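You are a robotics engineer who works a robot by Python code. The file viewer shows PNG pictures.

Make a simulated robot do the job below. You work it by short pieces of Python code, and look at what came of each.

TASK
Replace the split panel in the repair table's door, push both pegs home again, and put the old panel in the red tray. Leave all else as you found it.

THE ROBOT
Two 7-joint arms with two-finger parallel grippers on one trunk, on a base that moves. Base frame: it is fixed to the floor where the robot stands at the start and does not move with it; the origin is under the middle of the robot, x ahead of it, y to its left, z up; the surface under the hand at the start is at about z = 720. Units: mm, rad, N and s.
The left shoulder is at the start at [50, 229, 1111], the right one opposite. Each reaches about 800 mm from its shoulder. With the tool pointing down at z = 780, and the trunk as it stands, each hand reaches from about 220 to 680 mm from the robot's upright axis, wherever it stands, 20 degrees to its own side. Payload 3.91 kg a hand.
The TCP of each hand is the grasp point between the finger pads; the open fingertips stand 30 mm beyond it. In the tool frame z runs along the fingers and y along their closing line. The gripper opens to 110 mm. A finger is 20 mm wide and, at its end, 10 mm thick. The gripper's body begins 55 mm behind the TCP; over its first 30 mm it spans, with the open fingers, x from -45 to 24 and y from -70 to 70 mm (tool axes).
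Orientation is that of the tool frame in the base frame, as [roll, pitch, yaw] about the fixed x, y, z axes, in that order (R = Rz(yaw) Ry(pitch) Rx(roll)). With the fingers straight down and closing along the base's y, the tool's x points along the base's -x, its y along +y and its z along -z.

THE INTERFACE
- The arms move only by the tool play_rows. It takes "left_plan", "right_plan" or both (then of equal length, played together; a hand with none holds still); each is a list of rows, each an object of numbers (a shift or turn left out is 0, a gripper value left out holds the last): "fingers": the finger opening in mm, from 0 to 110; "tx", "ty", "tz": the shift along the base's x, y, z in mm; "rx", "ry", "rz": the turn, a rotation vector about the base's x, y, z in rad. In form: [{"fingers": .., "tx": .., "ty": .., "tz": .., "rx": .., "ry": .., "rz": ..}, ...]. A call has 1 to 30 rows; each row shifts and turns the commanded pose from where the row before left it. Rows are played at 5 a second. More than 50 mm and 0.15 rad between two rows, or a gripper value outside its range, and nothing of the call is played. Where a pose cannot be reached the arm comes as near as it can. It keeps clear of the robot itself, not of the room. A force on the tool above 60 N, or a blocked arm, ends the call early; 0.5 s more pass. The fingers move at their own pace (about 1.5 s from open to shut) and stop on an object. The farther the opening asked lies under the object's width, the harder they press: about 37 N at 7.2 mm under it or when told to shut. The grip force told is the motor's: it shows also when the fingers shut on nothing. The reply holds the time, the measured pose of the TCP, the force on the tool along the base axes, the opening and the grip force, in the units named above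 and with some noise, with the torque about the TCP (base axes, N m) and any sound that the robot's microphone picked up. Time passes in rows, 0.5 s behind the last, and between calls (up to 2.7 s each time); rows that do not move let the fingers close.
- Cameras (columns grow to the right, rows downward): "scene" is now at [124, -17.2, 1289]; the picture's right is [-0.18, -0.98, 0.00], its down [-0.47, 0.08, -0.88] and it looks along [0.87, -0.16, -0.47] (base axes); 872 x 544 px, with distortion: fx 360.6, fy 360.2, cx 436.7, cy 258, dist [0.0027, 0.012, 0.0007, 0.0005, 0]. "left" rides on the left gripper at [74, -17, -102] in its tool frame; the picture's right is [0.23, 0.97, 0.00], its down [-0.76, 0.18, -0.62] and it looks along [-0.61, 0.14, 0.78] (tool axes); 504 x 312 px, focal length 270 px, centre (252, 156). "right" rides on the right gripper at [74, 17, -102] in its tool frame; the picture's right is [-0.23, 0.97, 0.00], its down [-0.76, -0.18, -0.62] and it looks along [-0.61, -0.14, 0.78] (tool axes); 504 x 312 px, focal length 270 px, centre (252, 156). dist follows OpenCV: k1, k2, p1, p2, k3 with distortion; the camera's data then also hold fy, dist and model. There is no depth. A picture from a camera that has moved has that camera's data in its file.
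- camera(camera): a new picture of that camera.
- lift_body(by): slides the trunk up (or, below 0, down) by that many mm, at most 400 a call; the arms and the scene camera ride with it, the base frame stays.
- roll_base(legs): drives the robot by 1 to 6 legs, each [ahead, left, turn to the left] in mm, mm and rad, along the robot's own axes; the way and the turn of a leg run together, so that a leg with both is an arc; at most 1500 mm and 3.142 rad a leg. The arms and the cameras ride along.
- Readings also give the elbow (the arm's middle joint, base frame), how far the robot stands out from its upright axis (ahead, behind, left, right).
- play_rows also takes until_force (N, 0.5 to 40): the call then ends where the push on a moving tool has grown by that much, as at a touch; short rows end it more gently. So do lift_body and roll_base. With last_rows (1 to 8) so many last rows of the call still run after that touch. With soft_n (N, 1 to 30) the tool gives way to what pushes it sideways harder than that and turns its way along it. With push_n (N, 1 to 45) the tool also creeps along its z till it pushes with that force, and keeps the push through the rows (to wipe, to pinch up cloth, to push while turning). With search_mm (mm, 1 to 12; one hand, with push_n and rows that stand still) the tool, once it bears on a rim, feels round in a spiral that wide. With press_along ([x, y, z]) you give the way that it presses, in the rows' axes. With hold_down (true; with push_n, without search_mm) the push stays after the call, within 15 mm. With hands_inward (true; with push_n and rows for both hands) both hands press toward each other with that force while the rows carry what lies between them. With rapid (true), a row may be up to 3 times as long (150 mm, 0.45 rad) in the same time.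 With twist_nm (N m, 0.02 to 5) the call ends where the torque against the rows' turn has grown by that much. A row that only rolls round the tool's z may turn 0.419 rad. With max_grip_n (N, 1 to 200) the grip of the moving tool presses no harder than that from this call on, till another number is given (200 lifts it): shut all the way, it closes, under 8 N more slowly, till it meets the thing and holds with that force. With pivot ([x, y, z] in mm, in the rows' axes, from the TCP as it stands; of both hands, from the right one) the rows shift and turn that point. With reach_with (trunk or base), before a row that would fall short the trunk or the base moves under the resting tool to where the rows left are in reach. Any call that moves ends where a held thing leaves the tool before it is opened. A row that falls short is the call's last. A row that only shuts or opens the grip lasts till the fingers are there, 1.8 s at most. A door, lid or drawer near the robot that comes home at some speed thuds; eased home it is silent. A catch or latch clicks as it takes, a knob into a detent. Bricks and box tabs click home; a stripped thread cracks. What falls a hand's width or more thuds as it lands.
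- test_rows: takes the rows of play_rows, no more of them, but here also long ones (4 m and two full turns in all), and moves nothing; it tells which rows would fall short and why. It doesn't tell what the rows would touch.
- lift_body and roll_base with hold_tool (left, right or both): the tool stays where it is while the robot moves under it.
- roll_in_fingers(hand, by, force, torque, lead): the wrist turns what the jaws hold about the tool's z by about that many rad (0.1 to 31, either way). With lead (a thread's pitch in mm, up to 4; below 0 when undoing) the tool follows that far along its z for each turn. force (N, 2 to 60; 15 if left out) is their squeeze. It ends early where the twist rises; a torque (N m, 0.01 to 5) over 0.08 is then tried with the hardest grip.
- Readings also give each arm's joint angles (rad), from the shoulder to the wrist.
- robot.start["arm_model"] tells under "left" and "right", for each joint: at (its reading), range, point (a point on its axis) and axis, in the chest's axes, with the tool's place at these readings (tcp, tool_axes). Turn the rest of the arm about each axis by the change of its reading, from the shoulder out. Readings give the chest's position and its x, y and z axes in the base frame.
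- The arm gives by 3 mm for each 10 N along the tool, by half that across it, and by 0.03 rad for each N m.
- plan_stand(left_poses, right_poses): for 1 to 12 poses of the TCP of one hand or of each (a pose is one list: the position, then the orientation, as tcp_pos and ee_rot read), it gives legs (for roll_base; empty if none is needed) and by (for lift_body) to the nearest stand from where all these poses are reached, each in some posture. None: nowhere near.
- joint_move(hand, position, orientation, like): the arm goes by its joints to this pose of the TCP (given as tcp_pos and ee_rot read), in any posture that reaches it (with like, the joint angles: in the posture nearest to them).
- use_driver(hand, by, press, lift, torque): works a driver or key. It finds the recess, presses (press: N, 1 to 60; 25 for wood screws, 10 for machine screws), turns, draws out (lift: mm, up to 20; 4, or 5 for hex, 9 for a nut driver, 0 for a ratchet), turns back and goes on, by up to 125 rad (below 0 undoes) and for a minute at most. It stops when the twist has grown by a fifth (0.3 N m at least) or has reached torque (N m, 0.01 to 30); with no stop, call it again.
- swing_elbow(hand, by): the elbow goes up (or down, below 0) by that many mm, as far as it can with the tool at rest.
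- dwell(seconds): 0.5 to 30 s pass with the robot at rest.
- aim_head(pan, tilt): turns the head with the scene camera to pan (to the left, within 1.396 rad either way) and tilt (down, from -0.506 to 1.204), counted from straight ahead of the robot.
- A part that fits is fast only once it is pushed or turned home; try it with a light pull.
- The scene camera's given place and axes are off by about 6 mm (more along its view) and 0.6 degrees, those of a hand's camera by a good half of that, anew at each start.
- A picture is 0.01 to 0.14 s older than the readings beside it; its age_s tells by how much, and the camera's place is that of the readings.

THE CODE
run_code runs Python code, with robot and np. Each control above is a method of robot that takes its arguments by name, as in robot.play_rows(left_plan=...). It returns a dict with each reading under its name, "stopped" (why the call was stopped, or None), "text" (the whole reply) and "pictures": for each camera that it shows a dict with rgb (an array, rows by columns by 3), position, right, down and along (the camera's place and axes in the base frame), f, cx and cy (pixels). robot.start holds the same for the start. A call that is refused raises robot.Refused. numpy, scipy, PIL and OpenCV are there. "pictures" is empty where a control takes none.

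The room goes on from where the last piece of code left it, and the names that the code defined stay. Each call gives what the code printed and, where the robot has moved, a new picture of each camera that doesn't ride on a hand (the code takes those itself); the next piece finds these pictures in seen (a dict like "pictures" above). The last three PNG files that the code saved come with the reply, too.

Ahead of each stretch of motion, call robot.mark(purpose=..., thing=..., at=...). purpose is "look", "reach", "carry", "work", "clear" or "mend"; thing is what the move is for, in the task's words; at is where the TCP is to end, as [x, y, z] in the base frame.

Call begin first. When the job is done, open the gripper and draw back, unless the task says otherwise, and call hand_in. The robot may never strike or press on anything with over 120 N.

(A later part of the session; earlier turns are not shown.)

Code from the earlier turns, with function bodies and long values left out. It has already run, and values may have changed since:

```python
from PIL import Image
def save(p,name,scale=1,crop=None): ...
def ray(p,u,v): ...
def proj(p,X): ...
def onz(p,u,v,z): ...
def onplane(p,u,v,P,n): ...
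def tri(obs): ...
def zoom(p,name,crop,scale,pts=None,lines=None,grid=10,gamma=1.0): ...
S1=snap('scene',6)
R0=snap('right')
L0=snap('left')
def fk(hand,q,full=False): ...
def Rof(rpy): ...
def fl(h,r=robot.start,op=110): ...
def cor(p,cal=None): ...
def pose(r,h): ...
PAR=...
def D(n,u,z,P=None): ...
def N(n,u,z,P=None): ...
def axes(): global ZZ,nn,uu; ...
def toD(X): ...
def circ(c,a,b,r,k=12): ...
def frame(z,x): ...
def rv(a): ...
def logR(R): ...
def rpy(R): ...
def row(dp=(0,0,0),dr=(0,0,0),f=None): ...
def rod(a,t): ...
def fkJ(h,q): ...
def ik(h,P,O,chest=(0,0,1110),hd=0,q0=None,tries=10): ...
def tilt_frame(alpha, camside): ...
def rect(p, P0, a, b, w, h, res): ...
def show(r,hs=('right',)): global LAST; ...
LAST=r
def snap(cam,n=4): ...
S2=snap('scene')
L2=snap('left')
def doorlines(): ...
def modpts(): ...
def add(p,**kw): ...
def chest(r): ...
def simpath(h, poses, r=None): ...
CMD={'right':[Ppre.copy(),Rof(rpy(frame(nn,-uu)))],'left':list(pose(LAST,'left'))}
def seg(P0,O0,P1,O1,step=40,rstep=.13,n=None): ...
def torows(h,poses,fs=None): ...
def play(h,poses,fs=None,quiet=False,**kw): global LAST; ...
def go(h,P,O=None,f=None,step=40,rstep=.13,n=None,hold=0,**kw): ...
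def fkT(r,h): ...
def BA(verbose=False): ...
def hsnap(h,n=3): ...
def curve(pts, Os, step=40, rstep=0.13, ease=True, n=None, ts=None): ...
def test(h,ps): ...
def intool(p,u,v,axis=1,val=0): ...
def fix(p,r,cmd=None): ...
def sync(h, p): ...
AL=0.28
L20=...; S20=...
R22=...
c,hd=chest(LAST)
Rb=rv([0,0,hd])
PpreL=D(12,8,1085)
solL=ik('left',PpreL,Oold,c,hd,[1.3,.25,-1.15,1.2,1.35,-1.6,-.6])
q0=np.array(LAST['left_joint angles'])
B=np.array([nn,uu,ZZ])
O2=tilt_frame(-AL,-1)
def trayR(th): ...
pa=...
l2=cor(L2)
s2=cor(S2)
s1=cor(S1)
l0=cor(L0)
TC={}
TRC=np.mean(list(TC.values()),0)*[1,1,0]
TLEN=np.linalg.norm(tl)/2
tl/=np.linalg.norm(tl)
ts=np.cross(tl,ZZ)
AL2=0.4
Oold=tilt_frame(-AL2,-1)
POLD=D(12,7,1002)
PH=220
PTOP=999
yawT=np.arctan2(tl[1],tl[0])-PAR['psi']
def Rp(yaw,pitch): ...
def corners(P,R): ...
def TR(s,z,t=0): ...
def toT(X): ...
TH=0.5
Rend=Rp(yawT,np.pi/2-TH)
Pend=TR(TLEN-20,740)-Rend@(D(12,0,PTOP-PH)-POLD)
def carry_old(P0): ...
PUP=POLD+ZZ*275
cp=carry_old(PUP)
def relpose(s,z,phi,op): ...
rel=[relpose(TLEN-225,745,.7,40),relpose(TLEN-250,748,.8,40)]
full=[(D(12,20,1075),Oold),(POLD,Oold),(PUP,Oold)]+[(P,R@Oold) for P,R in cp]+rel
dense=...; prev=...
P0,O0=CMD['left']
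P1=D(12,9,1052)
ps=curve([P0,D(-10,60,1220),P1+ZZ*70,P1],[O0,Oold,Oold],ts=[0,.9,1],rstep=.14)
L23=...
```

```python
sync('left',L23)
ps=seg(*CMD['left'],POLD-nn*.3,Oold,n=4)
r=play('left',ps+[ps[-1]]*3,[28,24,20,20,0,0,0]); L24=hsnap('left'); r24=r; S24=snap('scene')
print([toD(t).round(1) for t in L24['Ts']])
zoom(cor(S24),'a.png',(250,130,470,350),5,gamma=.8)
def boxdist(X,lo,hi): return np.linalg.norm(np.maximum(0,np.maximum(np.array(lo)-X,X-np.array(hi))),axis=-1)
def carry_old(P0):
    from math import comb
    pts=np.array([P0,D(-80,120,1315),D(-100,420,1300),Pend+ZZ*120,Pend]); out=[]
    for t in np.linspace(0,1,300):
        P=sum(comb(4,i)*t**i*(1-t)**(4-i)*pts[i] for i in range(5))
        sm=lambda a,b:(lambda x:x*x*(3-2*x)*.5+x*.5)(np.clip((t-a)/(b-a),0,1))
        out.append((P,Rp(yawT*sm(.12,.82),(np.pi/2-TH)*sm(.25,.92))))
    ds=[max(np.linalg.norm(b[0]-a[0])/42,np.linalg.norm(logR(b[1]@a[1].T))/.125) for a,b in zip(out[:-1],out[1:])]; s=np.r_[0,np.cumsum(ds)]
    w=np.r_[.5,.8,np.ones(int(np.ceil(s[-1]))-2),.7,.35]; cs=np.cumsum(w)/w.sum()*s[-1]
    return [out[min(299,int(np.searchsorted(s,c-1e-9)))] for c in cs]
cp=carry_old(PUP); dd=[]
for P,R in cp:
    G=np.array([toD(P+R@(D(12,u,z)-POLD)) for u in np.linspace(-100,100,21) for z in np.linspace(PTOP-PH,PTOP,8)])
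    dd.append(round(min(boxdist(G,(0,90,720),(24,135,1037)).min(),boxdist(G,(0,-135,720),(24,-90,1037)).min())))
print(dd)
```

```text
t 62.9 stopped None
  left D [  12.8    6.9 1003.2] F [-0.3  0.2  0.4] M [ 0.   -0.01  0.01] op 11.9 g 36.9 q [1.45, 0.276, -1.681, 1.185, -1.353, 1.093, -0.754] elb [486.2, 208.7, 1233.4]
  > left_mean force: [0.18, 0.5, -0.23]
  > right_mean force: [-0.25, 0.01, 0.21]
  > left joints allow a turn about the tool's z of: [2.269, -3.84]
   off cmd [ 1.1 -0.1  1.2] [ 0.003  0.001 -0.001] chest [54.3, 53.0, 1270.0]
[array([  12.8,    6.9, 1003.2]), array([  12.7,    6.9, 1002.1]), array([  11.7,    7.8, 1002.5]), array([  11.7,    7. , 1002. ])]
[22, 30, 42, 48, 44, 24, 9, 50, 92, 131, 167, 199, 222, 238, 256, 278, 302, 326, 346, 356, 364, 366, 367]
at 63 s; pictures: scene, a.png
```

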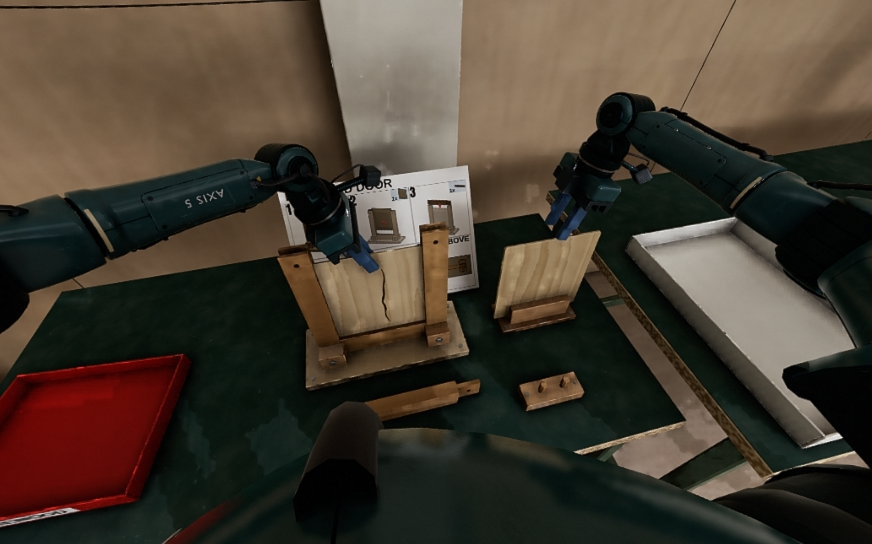

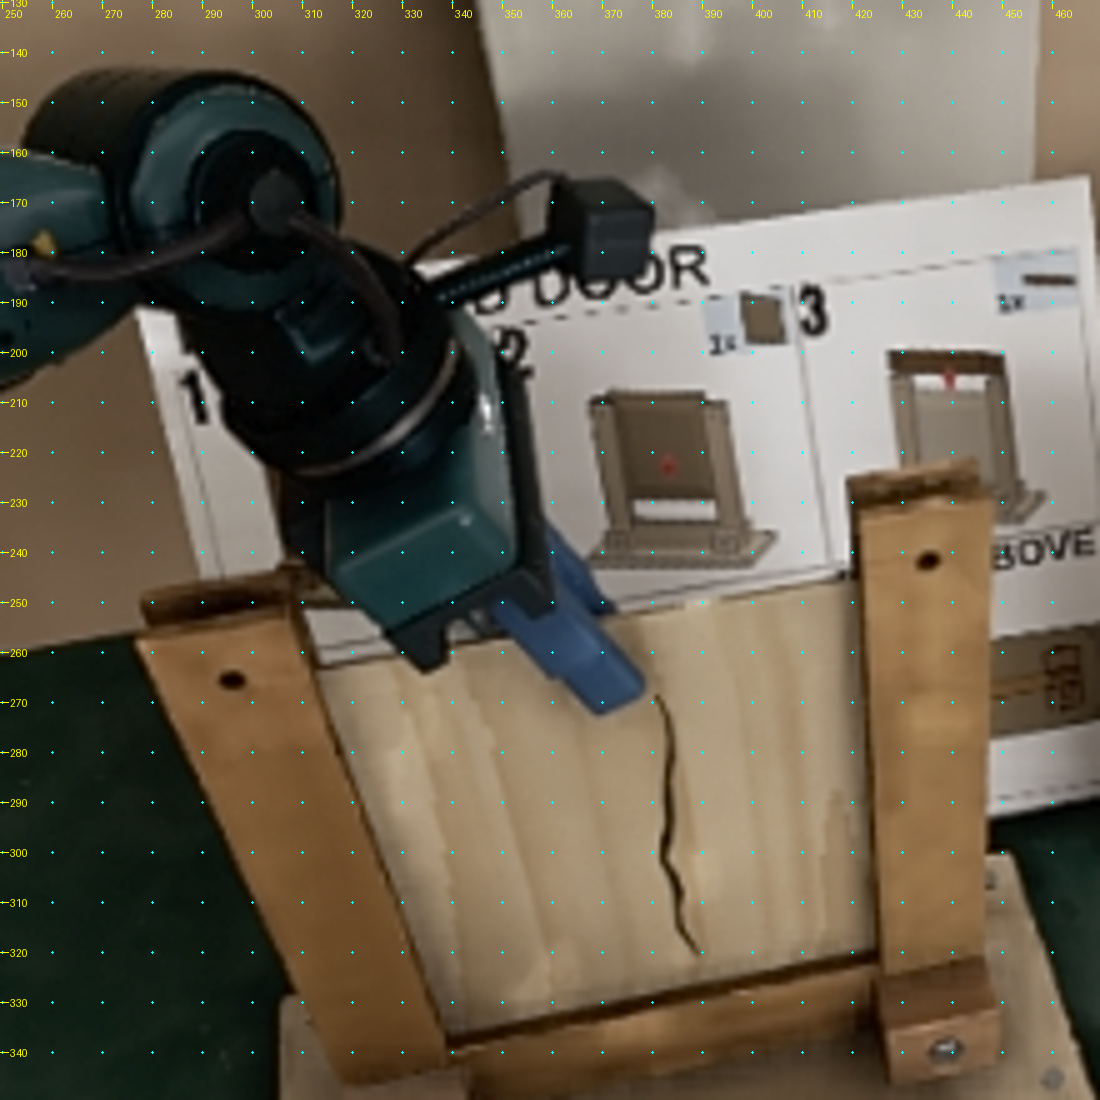

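```python
zoom(cor(L24),'a.png',(170,0,340,215),6,gamma=.9,lines=fl('left',r24,12))
a=rect(cor(R0),N(0,115,970),-uu,-ZZ,230,250,4); a=np.clip((a.astype(float)-100)*2,0,255).astype(np.uint8); Image.fromarray(a).save('b.png')
```

```text
at 63 s; pictures: a.png, b.png
```

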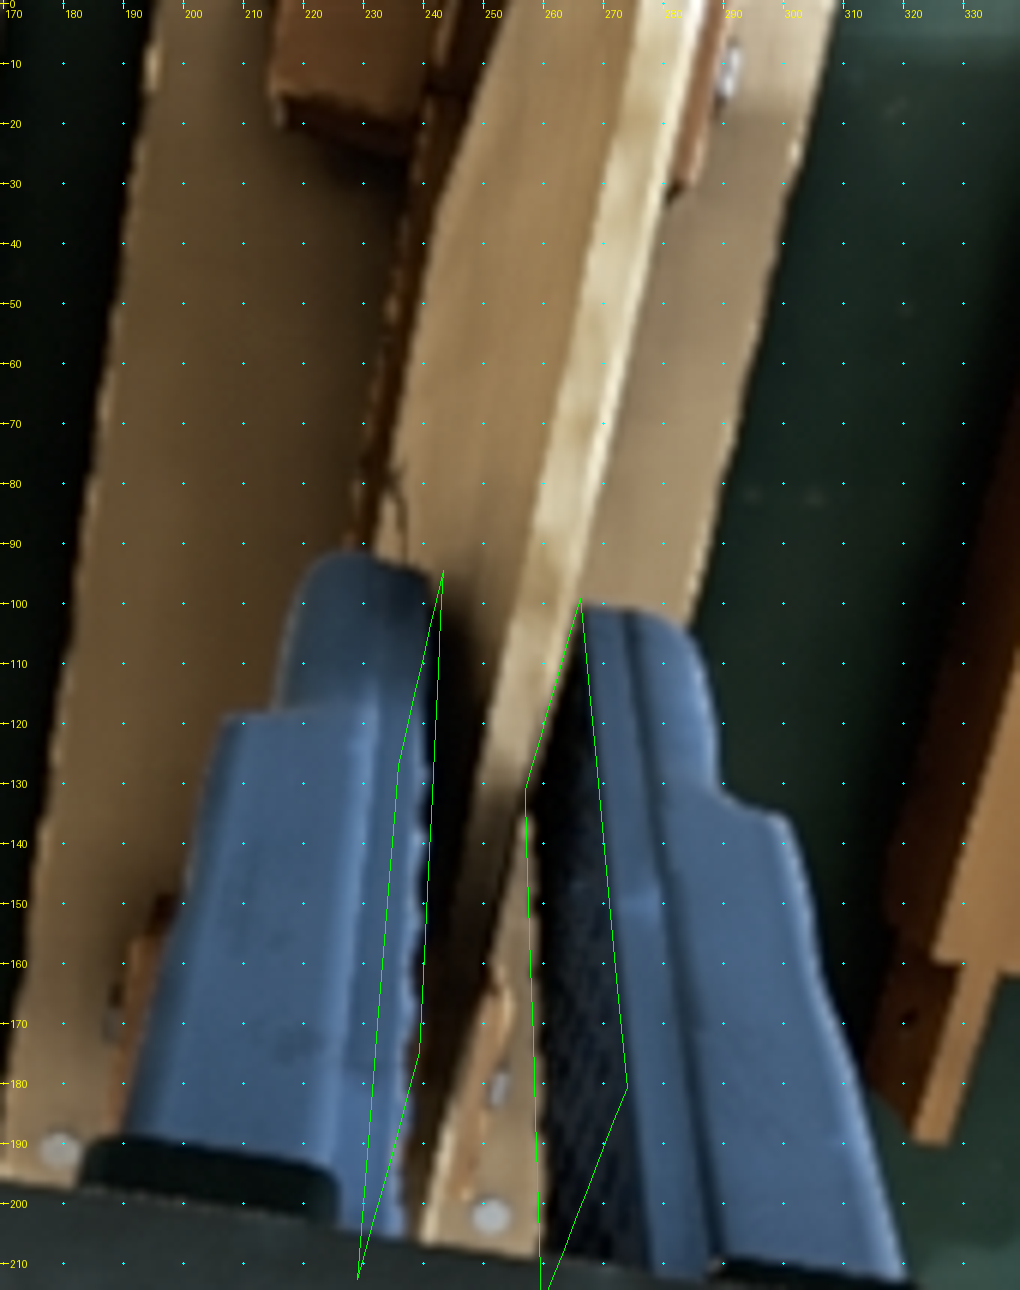

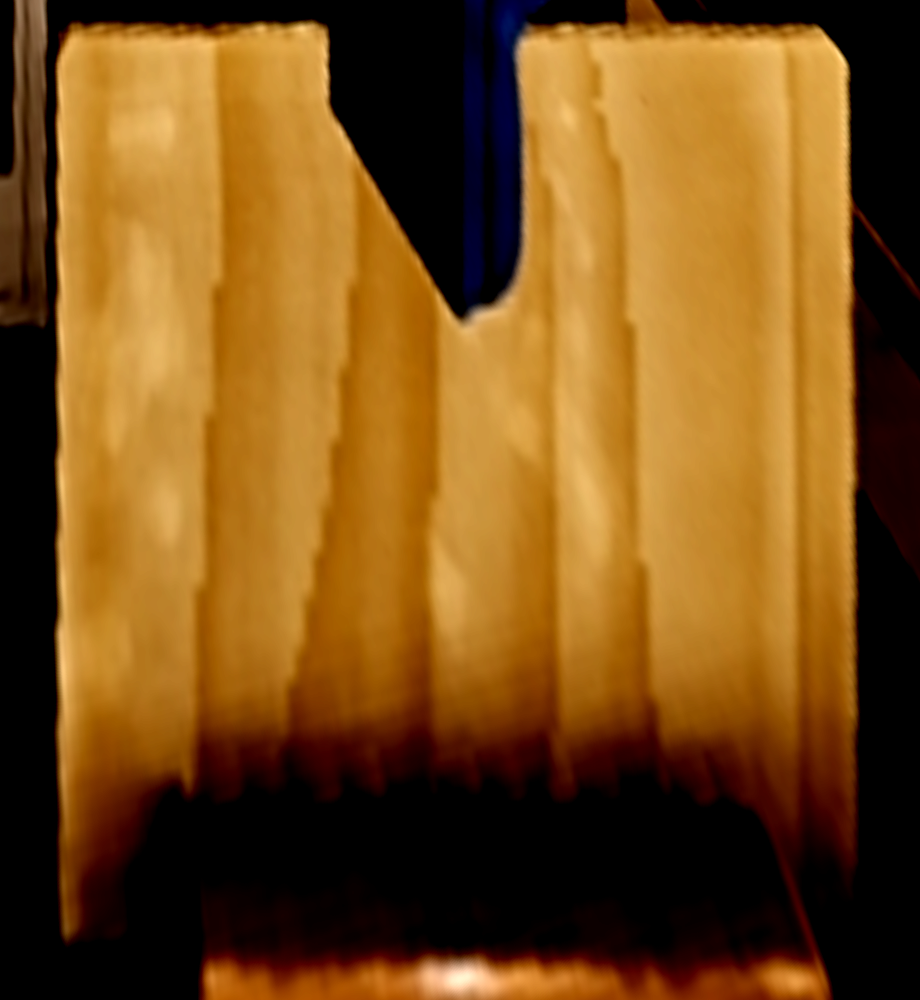

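```python
L25=hsnap('left',6)
zoom(cor(L25),'a.png',(215,70,295,215),9,gamma=.5)
for u,v in ((257.5,130),(249.5,130),(279,40),(268.5,40),(276,40)): print(toD(onz(cor(L25),u,v,999)).round(1),toD(onz(cor(L25),u,v,989)).round(1))
for u,v in ((237.3,60),(232,60),(242,36),(254,0)): print(toD(onz(cor(L25),u,v,788)).round(1),toD(onplane(cor(L25),u,v,D(0,-89.7,0),uu)).round(1))
for u,v in ((216,0),(224,0),(267,167.5),(271.5,167.5)): print(toD(onz(cor(R22),u,v,957)).round(1))
for u,v in ((260,25),(266,85),(273.3,164)): print(toD(onplane(cor(R22),u,v,D(0,-250,0),uu)).round(1))
```

```text
[ 10.7  -0.7 999. ] [  9.2   1.  989. ]
[ 14.3  -0.  999. ] [ 13.1   1.7 989. ]
[  9.9 -39.7 999. ] [  8.3 -41.2 989. ]
[ 14.2 -38.7 999. ] [ 13.  -40.2 989. ]
[ 11.1 -39.4 999. ] [  9.7 -40.9 989. ]
[ 19.6 -41.1 788. ] [ -2.3 -89.7 -12.3]
[ 25.6 -39.8 788. ] [ 17.5 -89.7 -89.7]
[ 19.3 -67.4 788. ] [ 14.8 -89.7 628.6]
[  13.6 -106.   788. ] [ 16.5 -89.7 851.5]
[  16.8 -394.9  957. ]
[  13.4 -394.1  957. ]
[  16.8 -254.   957. ]
[  13.  -252.8  957. ]
[   5.  -250.   722.6]
[   8.1 -250.   846.9]
[  11.3 -250.   951.9]
at 63 s; pictures: a.png
```

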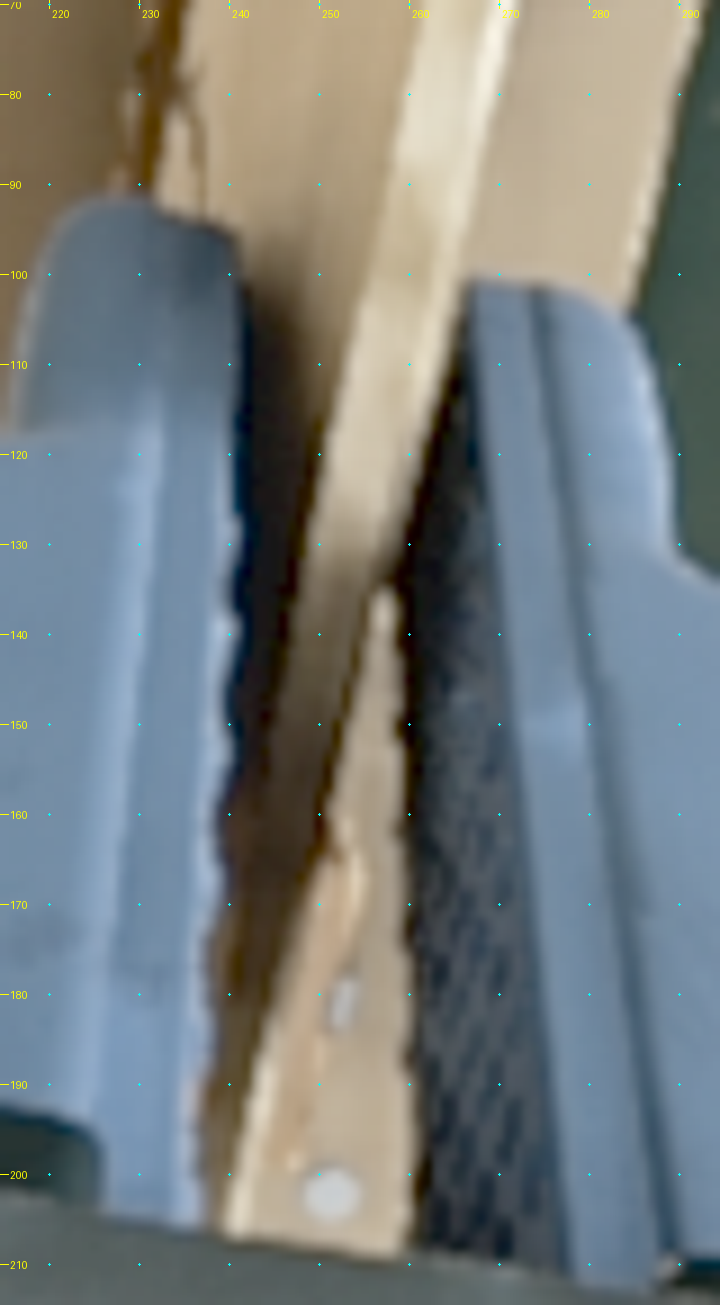

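```python
POLD=D(12,4,985)
robot.mark(purpose='reach',thing='the split panel',at=POLD.tolist())
P0=CMD['left'][0].copy(); P1=POLD-nn*.3
r=play('left',[(P0,Oold),((P0+P1)/2,Oold),(P1,Oold),(P1,Oold),(P1,Oold),(P1,Oold)],[19,19,19,19,0,0]); L24=hsnap('left'); r24=r
print([toD(t).round(1) for t in L24['Ts']])
Pend=TR(TLEN-20,742)-Rend@(D(12,0,PTOP-PH)-POLD); PUP=POLD+ZZ*278
def carry_old(P0):
    from math import comb
    pts=np.array([P0,D(-120,110,1300),D(-110,440,1310),Pend+ZZ*130,Pend]); out=[]
    for t in np.linspace(0,1,300):
        P=sum(comb(4,i)*t**i*(1-t)**(4-i)*pts[i] for i in range(5))
        sm=lambda a,b:(lambda x:x*x*(3-2*x)*.5+x*.5)(np.clip((t-a)/(b-a),0,1))
        out.append((P,Rp(yawT*sm(.17,.85),(np.pi/2-TH)*sm(.25,.92))))
    ds=[max(np.linalg.norm(b[0]-a[0])/40,np.linalg.norm(logR(b[1]@a[1].T))/.12) for a,b in zip(out[:-1],out[1:])]; s=np.r_[0,np.cumsum(ds)]
    w=np.r_[.5,.8,np.ones(int(np.ceil(s[-1]))-2),.7,.35]; cs=np.cumsum(w)/w.sum()*s[-1]
    return [out[min(299,int(np.searchsorted(s,c-1e-9)))] for c in cs]
cp=carry_old(PUP); dd=[]
for P,R in cp:
    G=np.array([toD(P+R@(D(12,u,z)-POLD)) for u in np.linspace(-100,100,21) for z in np.linspace(PTOP-PH,PTOP,8)])
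    dd.append(round(min(boxdist(G,(0,90,720),(24,135,1037)).min(),boxdist(G,(0,-135,720),(24,-90,1037)).min())))
print(dd)
if not r['stopped'] and np.linalg.norm(r['left_force'])<4 and r['left_opening']<13:
    robot.mark(purpose='work',thing='the split panel',at=PUP.tolist())
    ps=[(P1+ZZ*d,Oold) for d in (3,9,18,32,50,72,96,122,148,174,200,224,246,264,278)]
    if test('left',ps):
        r=play('left',ps); L26=hsnap('left'); r26=r; S26=snap('scene'); print([toD(t).round(1) for t in L26['Ts']])
        cs=corners(L26['T'],np.eye(3))
        zoom(cor(S26),'a.png',(230,60,470,290),5,gamma=.8,lines=[(cs[i],cs[(i+1)%4]) for i in range(4)])
        zoom(cor(L26),'b.png',(170,0,340,215),5,gamma=.9)
```

```text
t 64.8 stopped None
  left D [ 13.3   4.7 985.7] F [-0.9  0.4 -0.6] M [-0.01  0.03  0.  ] op 13.6 g 37.1 q [1.419, 0.26, -1.688, 1.157, -1.363, 1.07, -0.771] elb [484.9, 204.9, 1220.0]
  > left_mean force: [-0.82, 0.17, -0.11]
  > right_mean force: [0.11, 0.34, -0.18]
  > left joints allow a turn about the tool's z of: [2.094, -3.84]
   off cmd [1.6 0.7 0.7] [ 0.003  0.001 -0.002] chest [54.2, 53.1, 1270.0]
[array([ 13.3,   4.7, 985.7]), array([ 12.8,   5.9, 983.8]), array([ 11.8,   5.3, 985.2]), array([ 11.7,   4. , 985. ])]
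[24, 37, 54, 67, 71, 62, 45, 42, 77, 116, 154, 186, 215, 235, 249, 265, 285, 306, 329, 347, 358, 364, 366, 367]
at 65 s; pictures: scene
```

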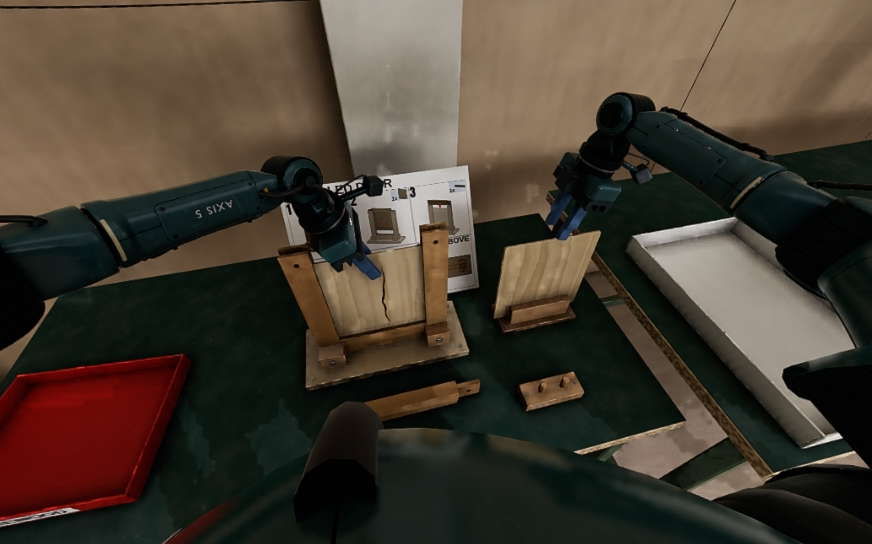

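```python
robot.mark(purpose='work',thing='the split panel',at=PUP.tolist())
ps=[(P1+ZZ*d,Oold) for d in (3,9,18,32,50,72,96,122,148,174,200,224,246,264,278)]
if test('left',ps):
    r=play('left',ps); L26=hsnap('left'); r26=r; S26=snap('scene'); print([toD(t).round(1) for t in L26['Ts']])
    cs=corners(L26['T'],np.eye(3))
    zoom(cor(S26),'a.png',(220,50,470,290),5,gamma=.8,lines=[(cs[i],cs[(i+1)%4]) for i in range(4)])
    zoom(cor(L26),'b.png',(170,0,340,215),5,gamma=.9)
```

```text
15 rows: every row is in reach
t 68.2 stopped None
  left D [  12.3    2.7 1264.4] F [-0.1 -0.5 -2.6] M [-0.02 -0.01 -0.04] op 13.6 g 37.3 q [1.847, 0.213, -1.466, 1.045, -1.155, 1.538, -0.684] elb [472.0, 190.4, 1354.1]
  > left joints allow a turn about the tool's z of: [2.269, -4.014]
   off cmd [ 0.6 -1.3  1.4] [0.003 0.001 0.001] chest [54.5, 52.9, 1270.0]
[array([  12.3,    2.7, 1264.4]), array([  12.6,    2.8, 1263.5]), array([  12.6,    4. , 1264.8]), array([  11.7,    4. , 1263. ])]
at 68 s; pictures: scene, a.png, b.png
```

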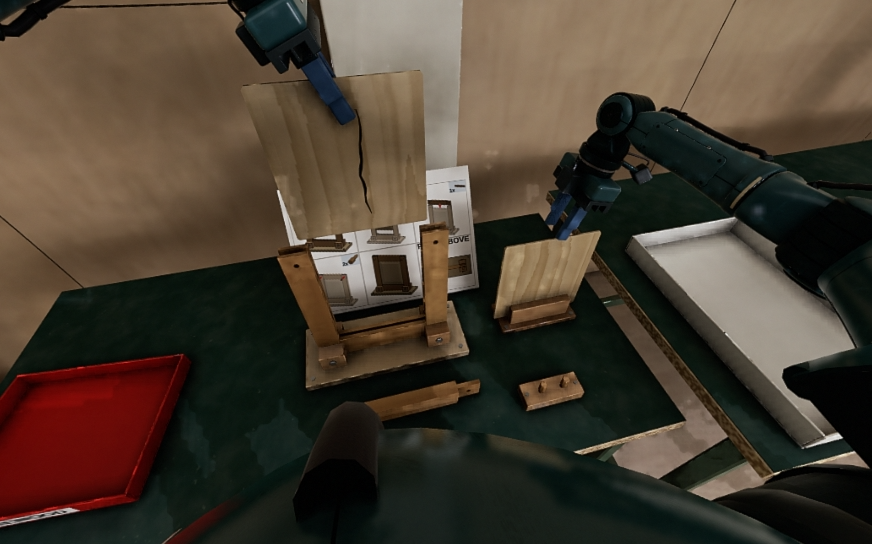

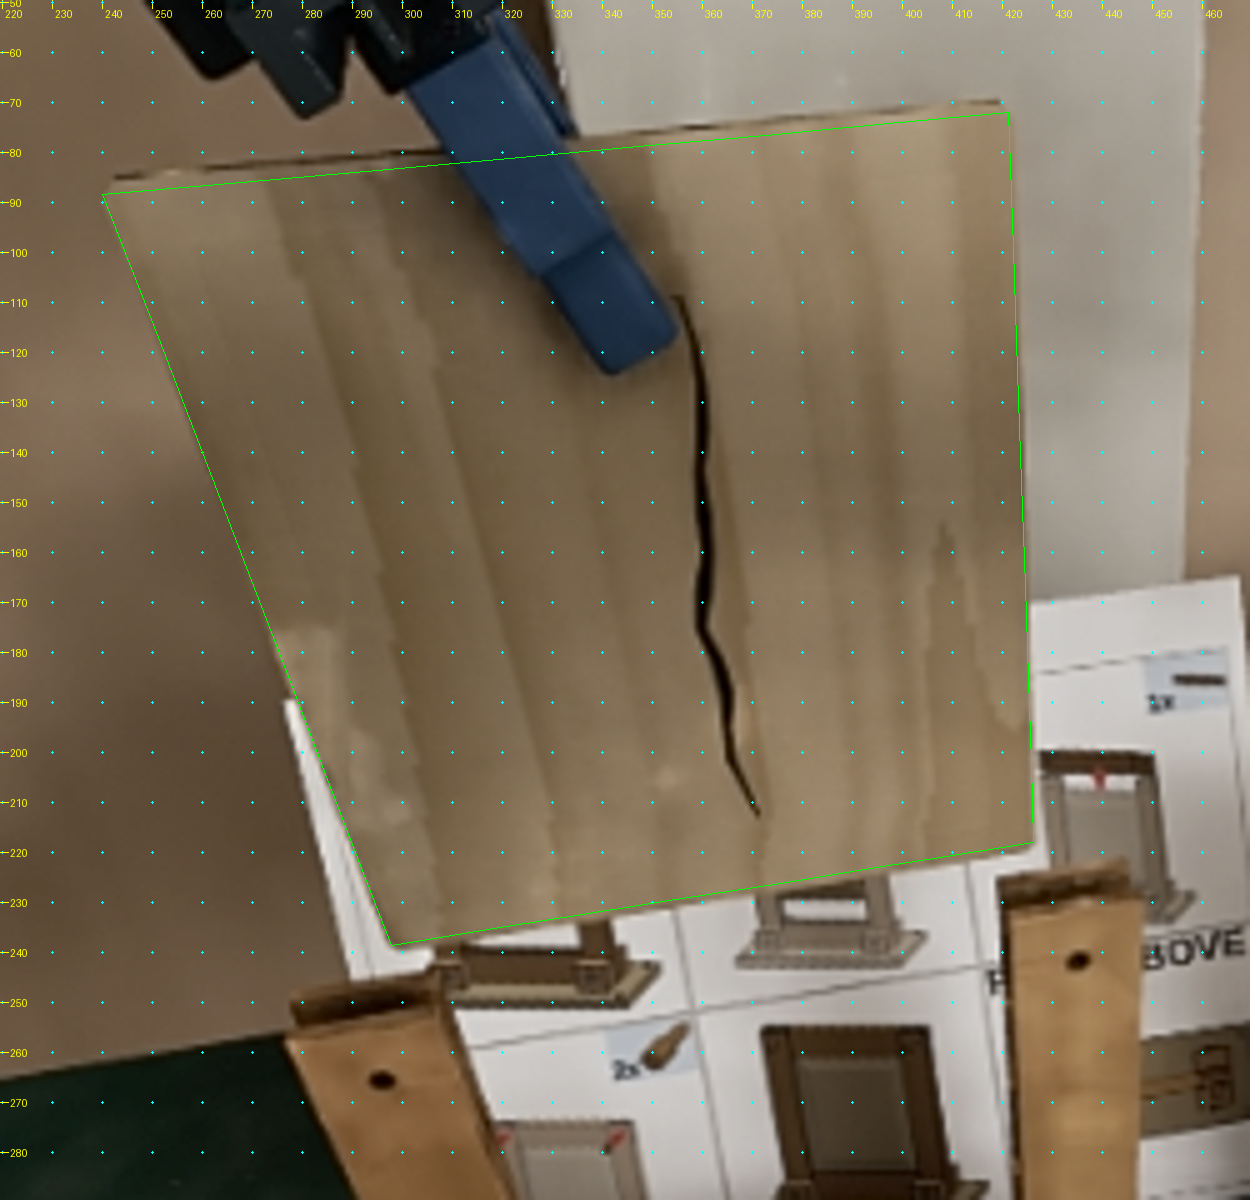

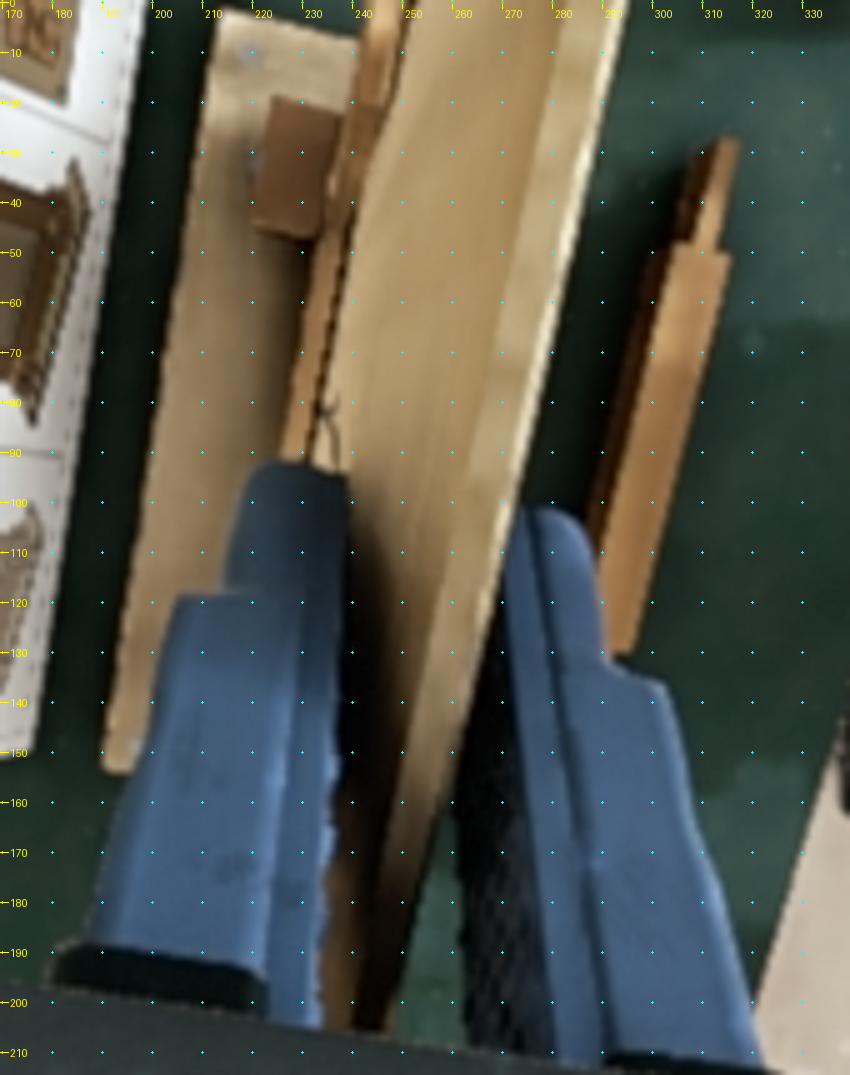

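```python
PTOP=1001; PH=224
zoom(cor(S26),'c.png',(290,215,460,370),7,gamma=.7)
Pend=TR(TLEN-22,762)-Rend@(D(12,0,PTOP-PH)-POLD)
cp=carry_old(CMD['left'][0].copy()); ps=[(P,R@Oold) for P,R in cp]
robot.mark(purpose='carry',thing='the old panel, to the red tray',at=(Pend-ZZ*38).tolist())
if test('left',ps):
    robot.aim_head(pan=0.1,tilt=0.8)
    r=play('left',ps); L27=hsnap('left'); r27=r; S27=snap('scene'); print([toD(t).round(1) for t in L27['Ts']])
    cs=corners(L27['T'],L27['O']@Oold.T); tcs=[TC[k] for k in ('NR','FR','FL','NL')]
    Ls=[(cs[i],cs[(i+1)%4]) for i in range(4)]+[(tcs[i],tcs[(i+1)%4]) for i in range(4)]
    zoom(cor(S27),'a.png',(60,220,400,480),4,gamma=.8,lines=Ls,grid=20)
    zoom(cor(L27),'b.png',(0,0,504,240),3,gamma=.9,lines=Ls[4:],grid=20)
```

```text
24 rows: every row is in reach
t 74.7 stopped None
  left D [-49.2 518.8 862.5] F [-0.2  0.5 -2.7] M [-0.27  0.06 -0.01] op 13.6 g 37.2 q [1.293, 0.845, -2.33, 1.384, -2.857, 1.232, 1.152] elb [448.5, 393.3, 1198.7]
  > left joints allow a turn about the tool's z of: [4.189, -1.745]
   off cmd [-0.6 -0.4  0.8] [-0.006  0.003 -0.001] chest [54.6, 53.1, 1270.5]
[array([-49.2, 518.8, 862.5]), array([-49.1, 519.6, 862.4]), array([-49.9, 519.9, 862.6]), array([-48.6, 519.2, 861.7])]
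at 75 s; pictures: scene, c.png, a.png, b.png
```

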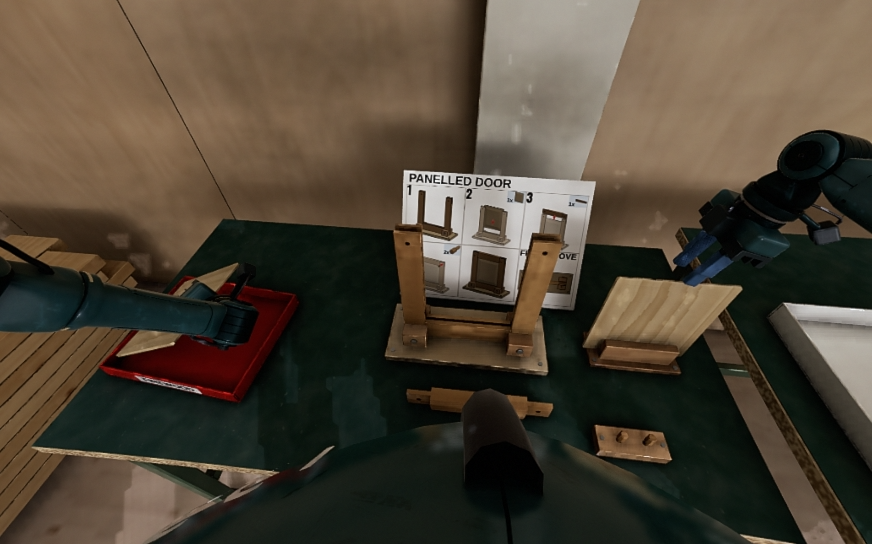

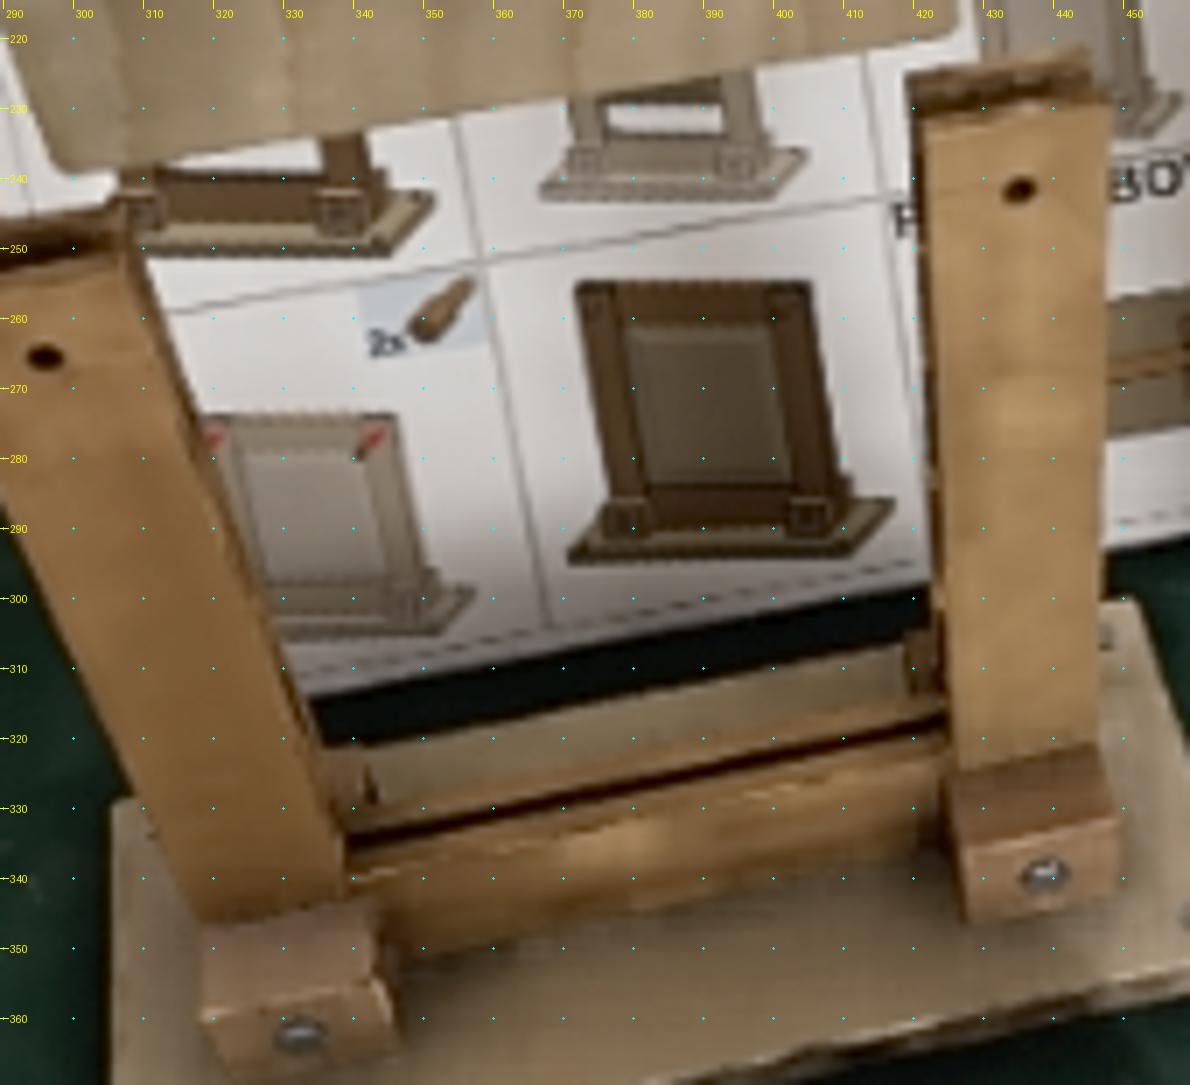

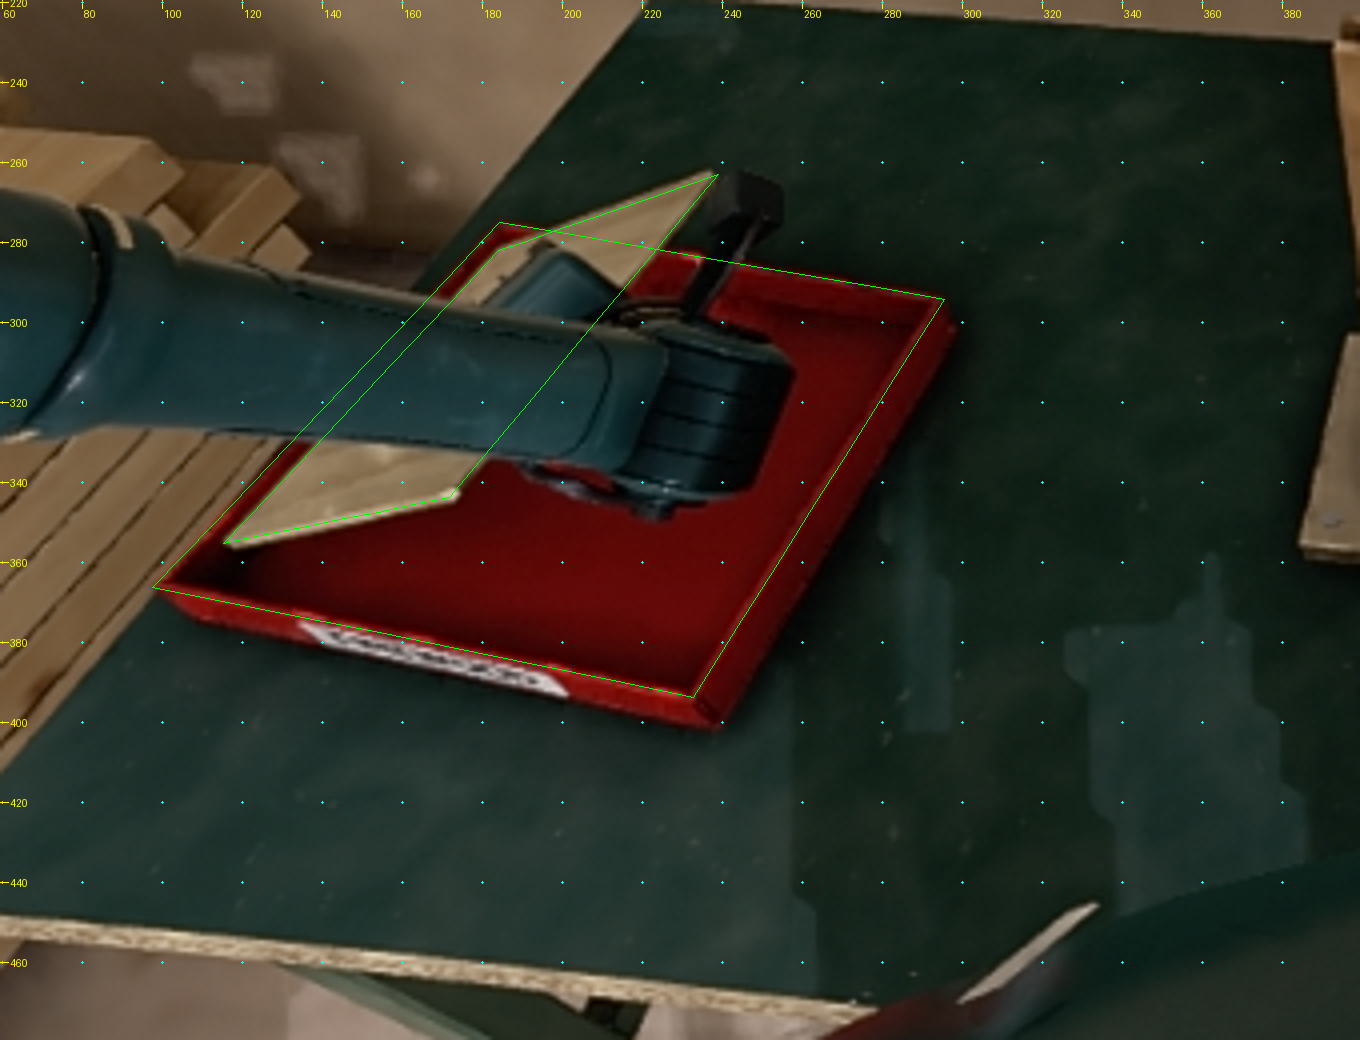

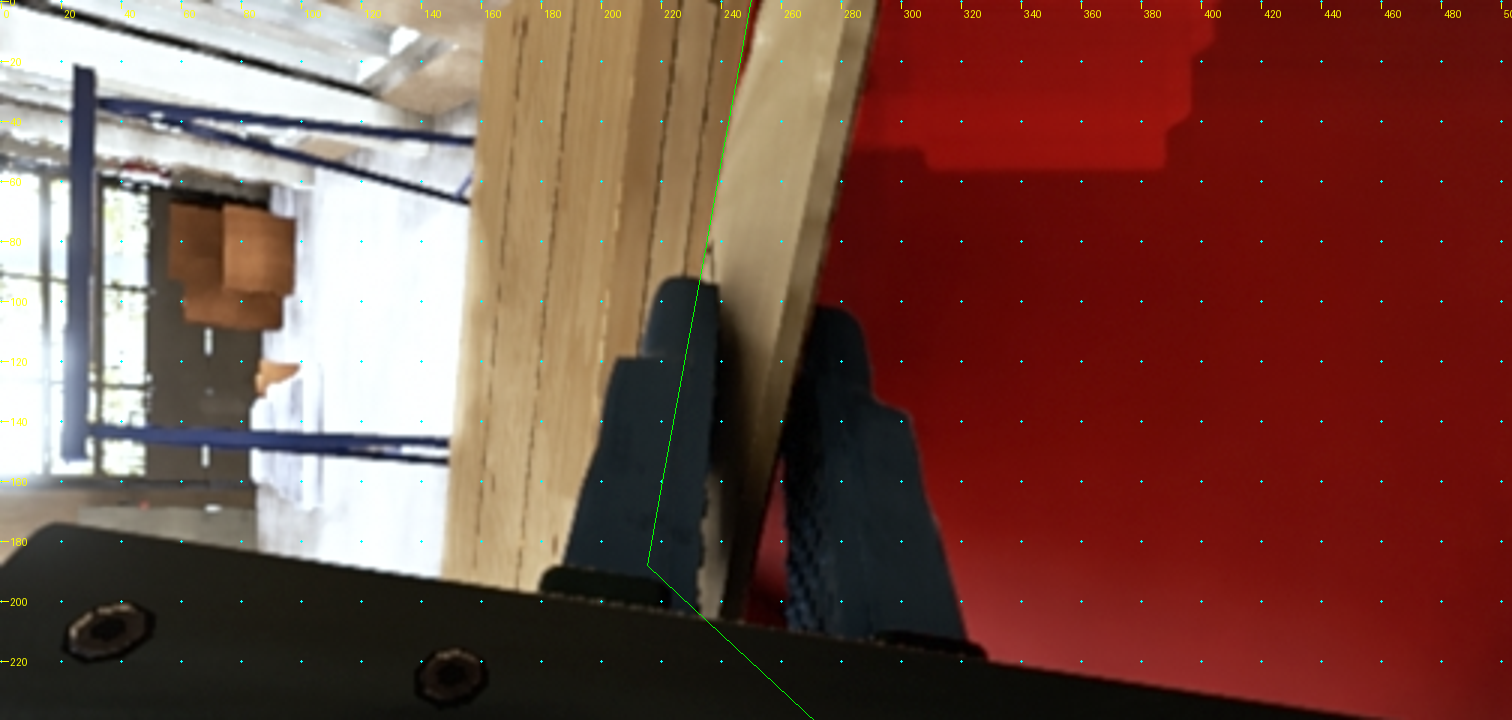

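```python
def grip_pts(op):
    P=[]
    def box(x,y,z,n=(3,3,6)):
        return [(a,b,c) for a in np.linspace(*x,n[0]) for b in np.linspace(*y,n[1]) for c in np.linspace(*z,n[2])]
    for s in (1,-1):
        P+=box((-10,10),(s*op/2,s*(op/2+11)),(5,30))+box((-10,10),(s*op/2,s*(op/2+17)),(-55,5),(3,3,12))
    P+=box((-45,24),(-70,70),(-110,-55),(8,12,8))+box((-50,50),(-50,50),(-230,-110),(5,5,8))+box((55,100),(-37,37),(-130,-85),(3,3,3))
    return np.array(P)
def tray_clear(P,O,op):
    G=np.array([toT(x) for x in P+grip_pts(op)@O.T])
    return round(min(boxdist(G,(0,-125,719),(4,125,757)).min(),boxdist(G,(0,-125,719),(300,-121,757)).min())),round(G[:,2].min())
def lay_seq(Es,Ez):
    out=[];fs=[]
    for th,phi,a,op in ((.485,.53,46,24),(.44,.60,45,34),(.37,.69,42,46),(.29,.78,38,58),(.22,.87,33,68),(.16,.95,26,76),(.112,1.0,16,76),(.075,1.0,6,76)):
        s=Es-PH*np.cos(th)+a*np.cos(phi); z=Ez+PH*np.sin(th)-max(2,7-33*np.tan(phi-th))-a*np.sin(phi)
        out.append(relpose(s,z,phi,op)); fs.append(op)
    for ds,dz in ((-8,1),(-14,5),(-20,25),(-26,60)):
        out.append(relpose(s+ds,z+dz,1.0,76)); fs.append(76)
    return out,fs
def relpose(s,z,phi,op):
    R=Rp(yawT,np.pi/2-phi); return (TR(s,z,-5)+R@(ZZ*31.5+nn*op/2),R@Oold)
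sync('left',L27); P0,O0=CMD['left']; P0=P0.copy()
down=[(P0+tl*7*min(1,d/20)-ZZ*d,O0) for d in (5,10,15,20,25,29,32,34,36,38,40,42)]
lay,fs=lay_seq(285,726)
print([tray_clear(P,O,f) for (P,O),f in zip([down[-1]]+lay,[14]+fs)])
print([toT(P).round().tolist() for P,O in [down[-3]]+lay])
if test('left',down+lay):
    r=play('left',down,until_force=1.5); L28=hsnap('left'); r28=r
    print([toT(c).round(1) for c in corners(L28['T'],L28['O']@Oold.T)])
```

```text
[(33, 775), (42, 784), (43, 785), (36, 770), (28, 753), (22, 741), (19, 732), (17, 730), (16, 730), (17, 731), (14, 735), (20, 755), (42, 790)]
[[103.0, -5.0, 824.0], [105.0, -5.0, 828.0], [103.0, -5.0, 826.0], [99.0, -5.0, 816.0], [95.0, -5.0, 804.0], [93.0, -5.0, 794.0], [92.0, -5.0, 786.0], [86.0, -5.0, 783.0], [80.0, -5.0, 783.0], [72.0, -5.0, 784.0], [66.0, -5.0, 788.0], [60.0, -5.0, 808.0], [54.0, -5.0, 843.0]]
24 rows: every row is in reach
t 77.6 stopped stopped in row 12 (left hand): the force on the tool changed by as much as was asked; the commanded pose now lies on the row's line, as far along as the tool got
  left D [-47.5 526.5 823.9] F [-0.2 -0.2 -2.3] M [-0.11  0.02  0.03] op 13.6 g 37.4 q [1.169, 0.759, -2.311, 1.201, -2.869, 1.168, 1.204] elb [450.4, 369.8, 1167.2]
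  > left joints allow a turn about the tool's z of: [4.189, -1.745]
  > stopped in row 12 (left hand): the force on the tool changed by as much as was asked; the commanded pose now lies on the row's line, as far along as the tool got
   off cmd [1.  0.3 3.5] [ 0.008 -0.002  0.001] chest [54.5, 53.1, 1270.5]
[array([  89.2, -100.1,  831.2]), array([ 89.2,  99.9, 831.5]), array([286.5, 100.1, 725.5]), array([286.5, -99.9, 725.2])]
at 78 s; pictures: scene
```

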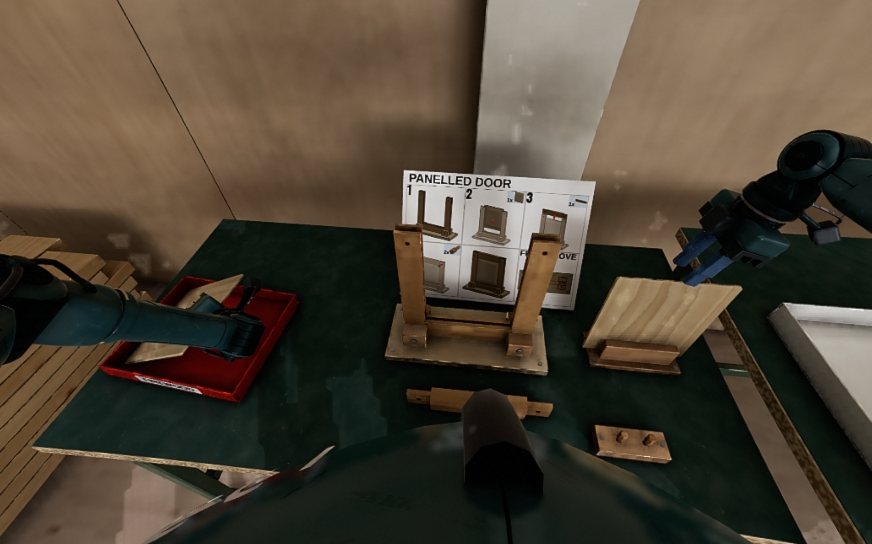

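```python
CMD['left']=[L28['T'].copy(),Rend@Oold]
lay,fs=lay_seq(286,725.5)
lay[0]=(lay[0][0]-ZZ*2,lay[0][1]); lay[1]=(lay[1][0]-ZZ*2,lay[1][1])
robot.mark(purpose='carry',thing='the old panel, down flat in the red tray',at=lay[6][0].tolist())
r=play('left',lay[:7],fs[:7]); L29=hsnap('left'); S29=snap('scene')
zoom(cor(S29),'a.png',(80,250,320,420),5,gamma=.8,grid=20)
zoom(cor(L29),'b.png',(0,0,504,240),3,gamma=.9,grid=20)
```

```text
t 79.4 stopped None
  left D [-49.  510.  781.6] F [ 1.  -0.5  0.3] M [ 0.    0.   -0.01] op 76.1 g 0.2 q [1.164, 0.876, -2.204, 1.194, -2.684, 0.67, 1.147] elb [433.0, 401.2, 1178.0]
  > left joints allow a turn about the tool's z of: [4.363, -2.443]
   off cmd [ 1.4 -0.6 -0.5] [ 0.002 -0.006  0.004] chest [54.3, 53.0, 1270.5]
at 80 s; pictures: scene, a.png, b.png
```

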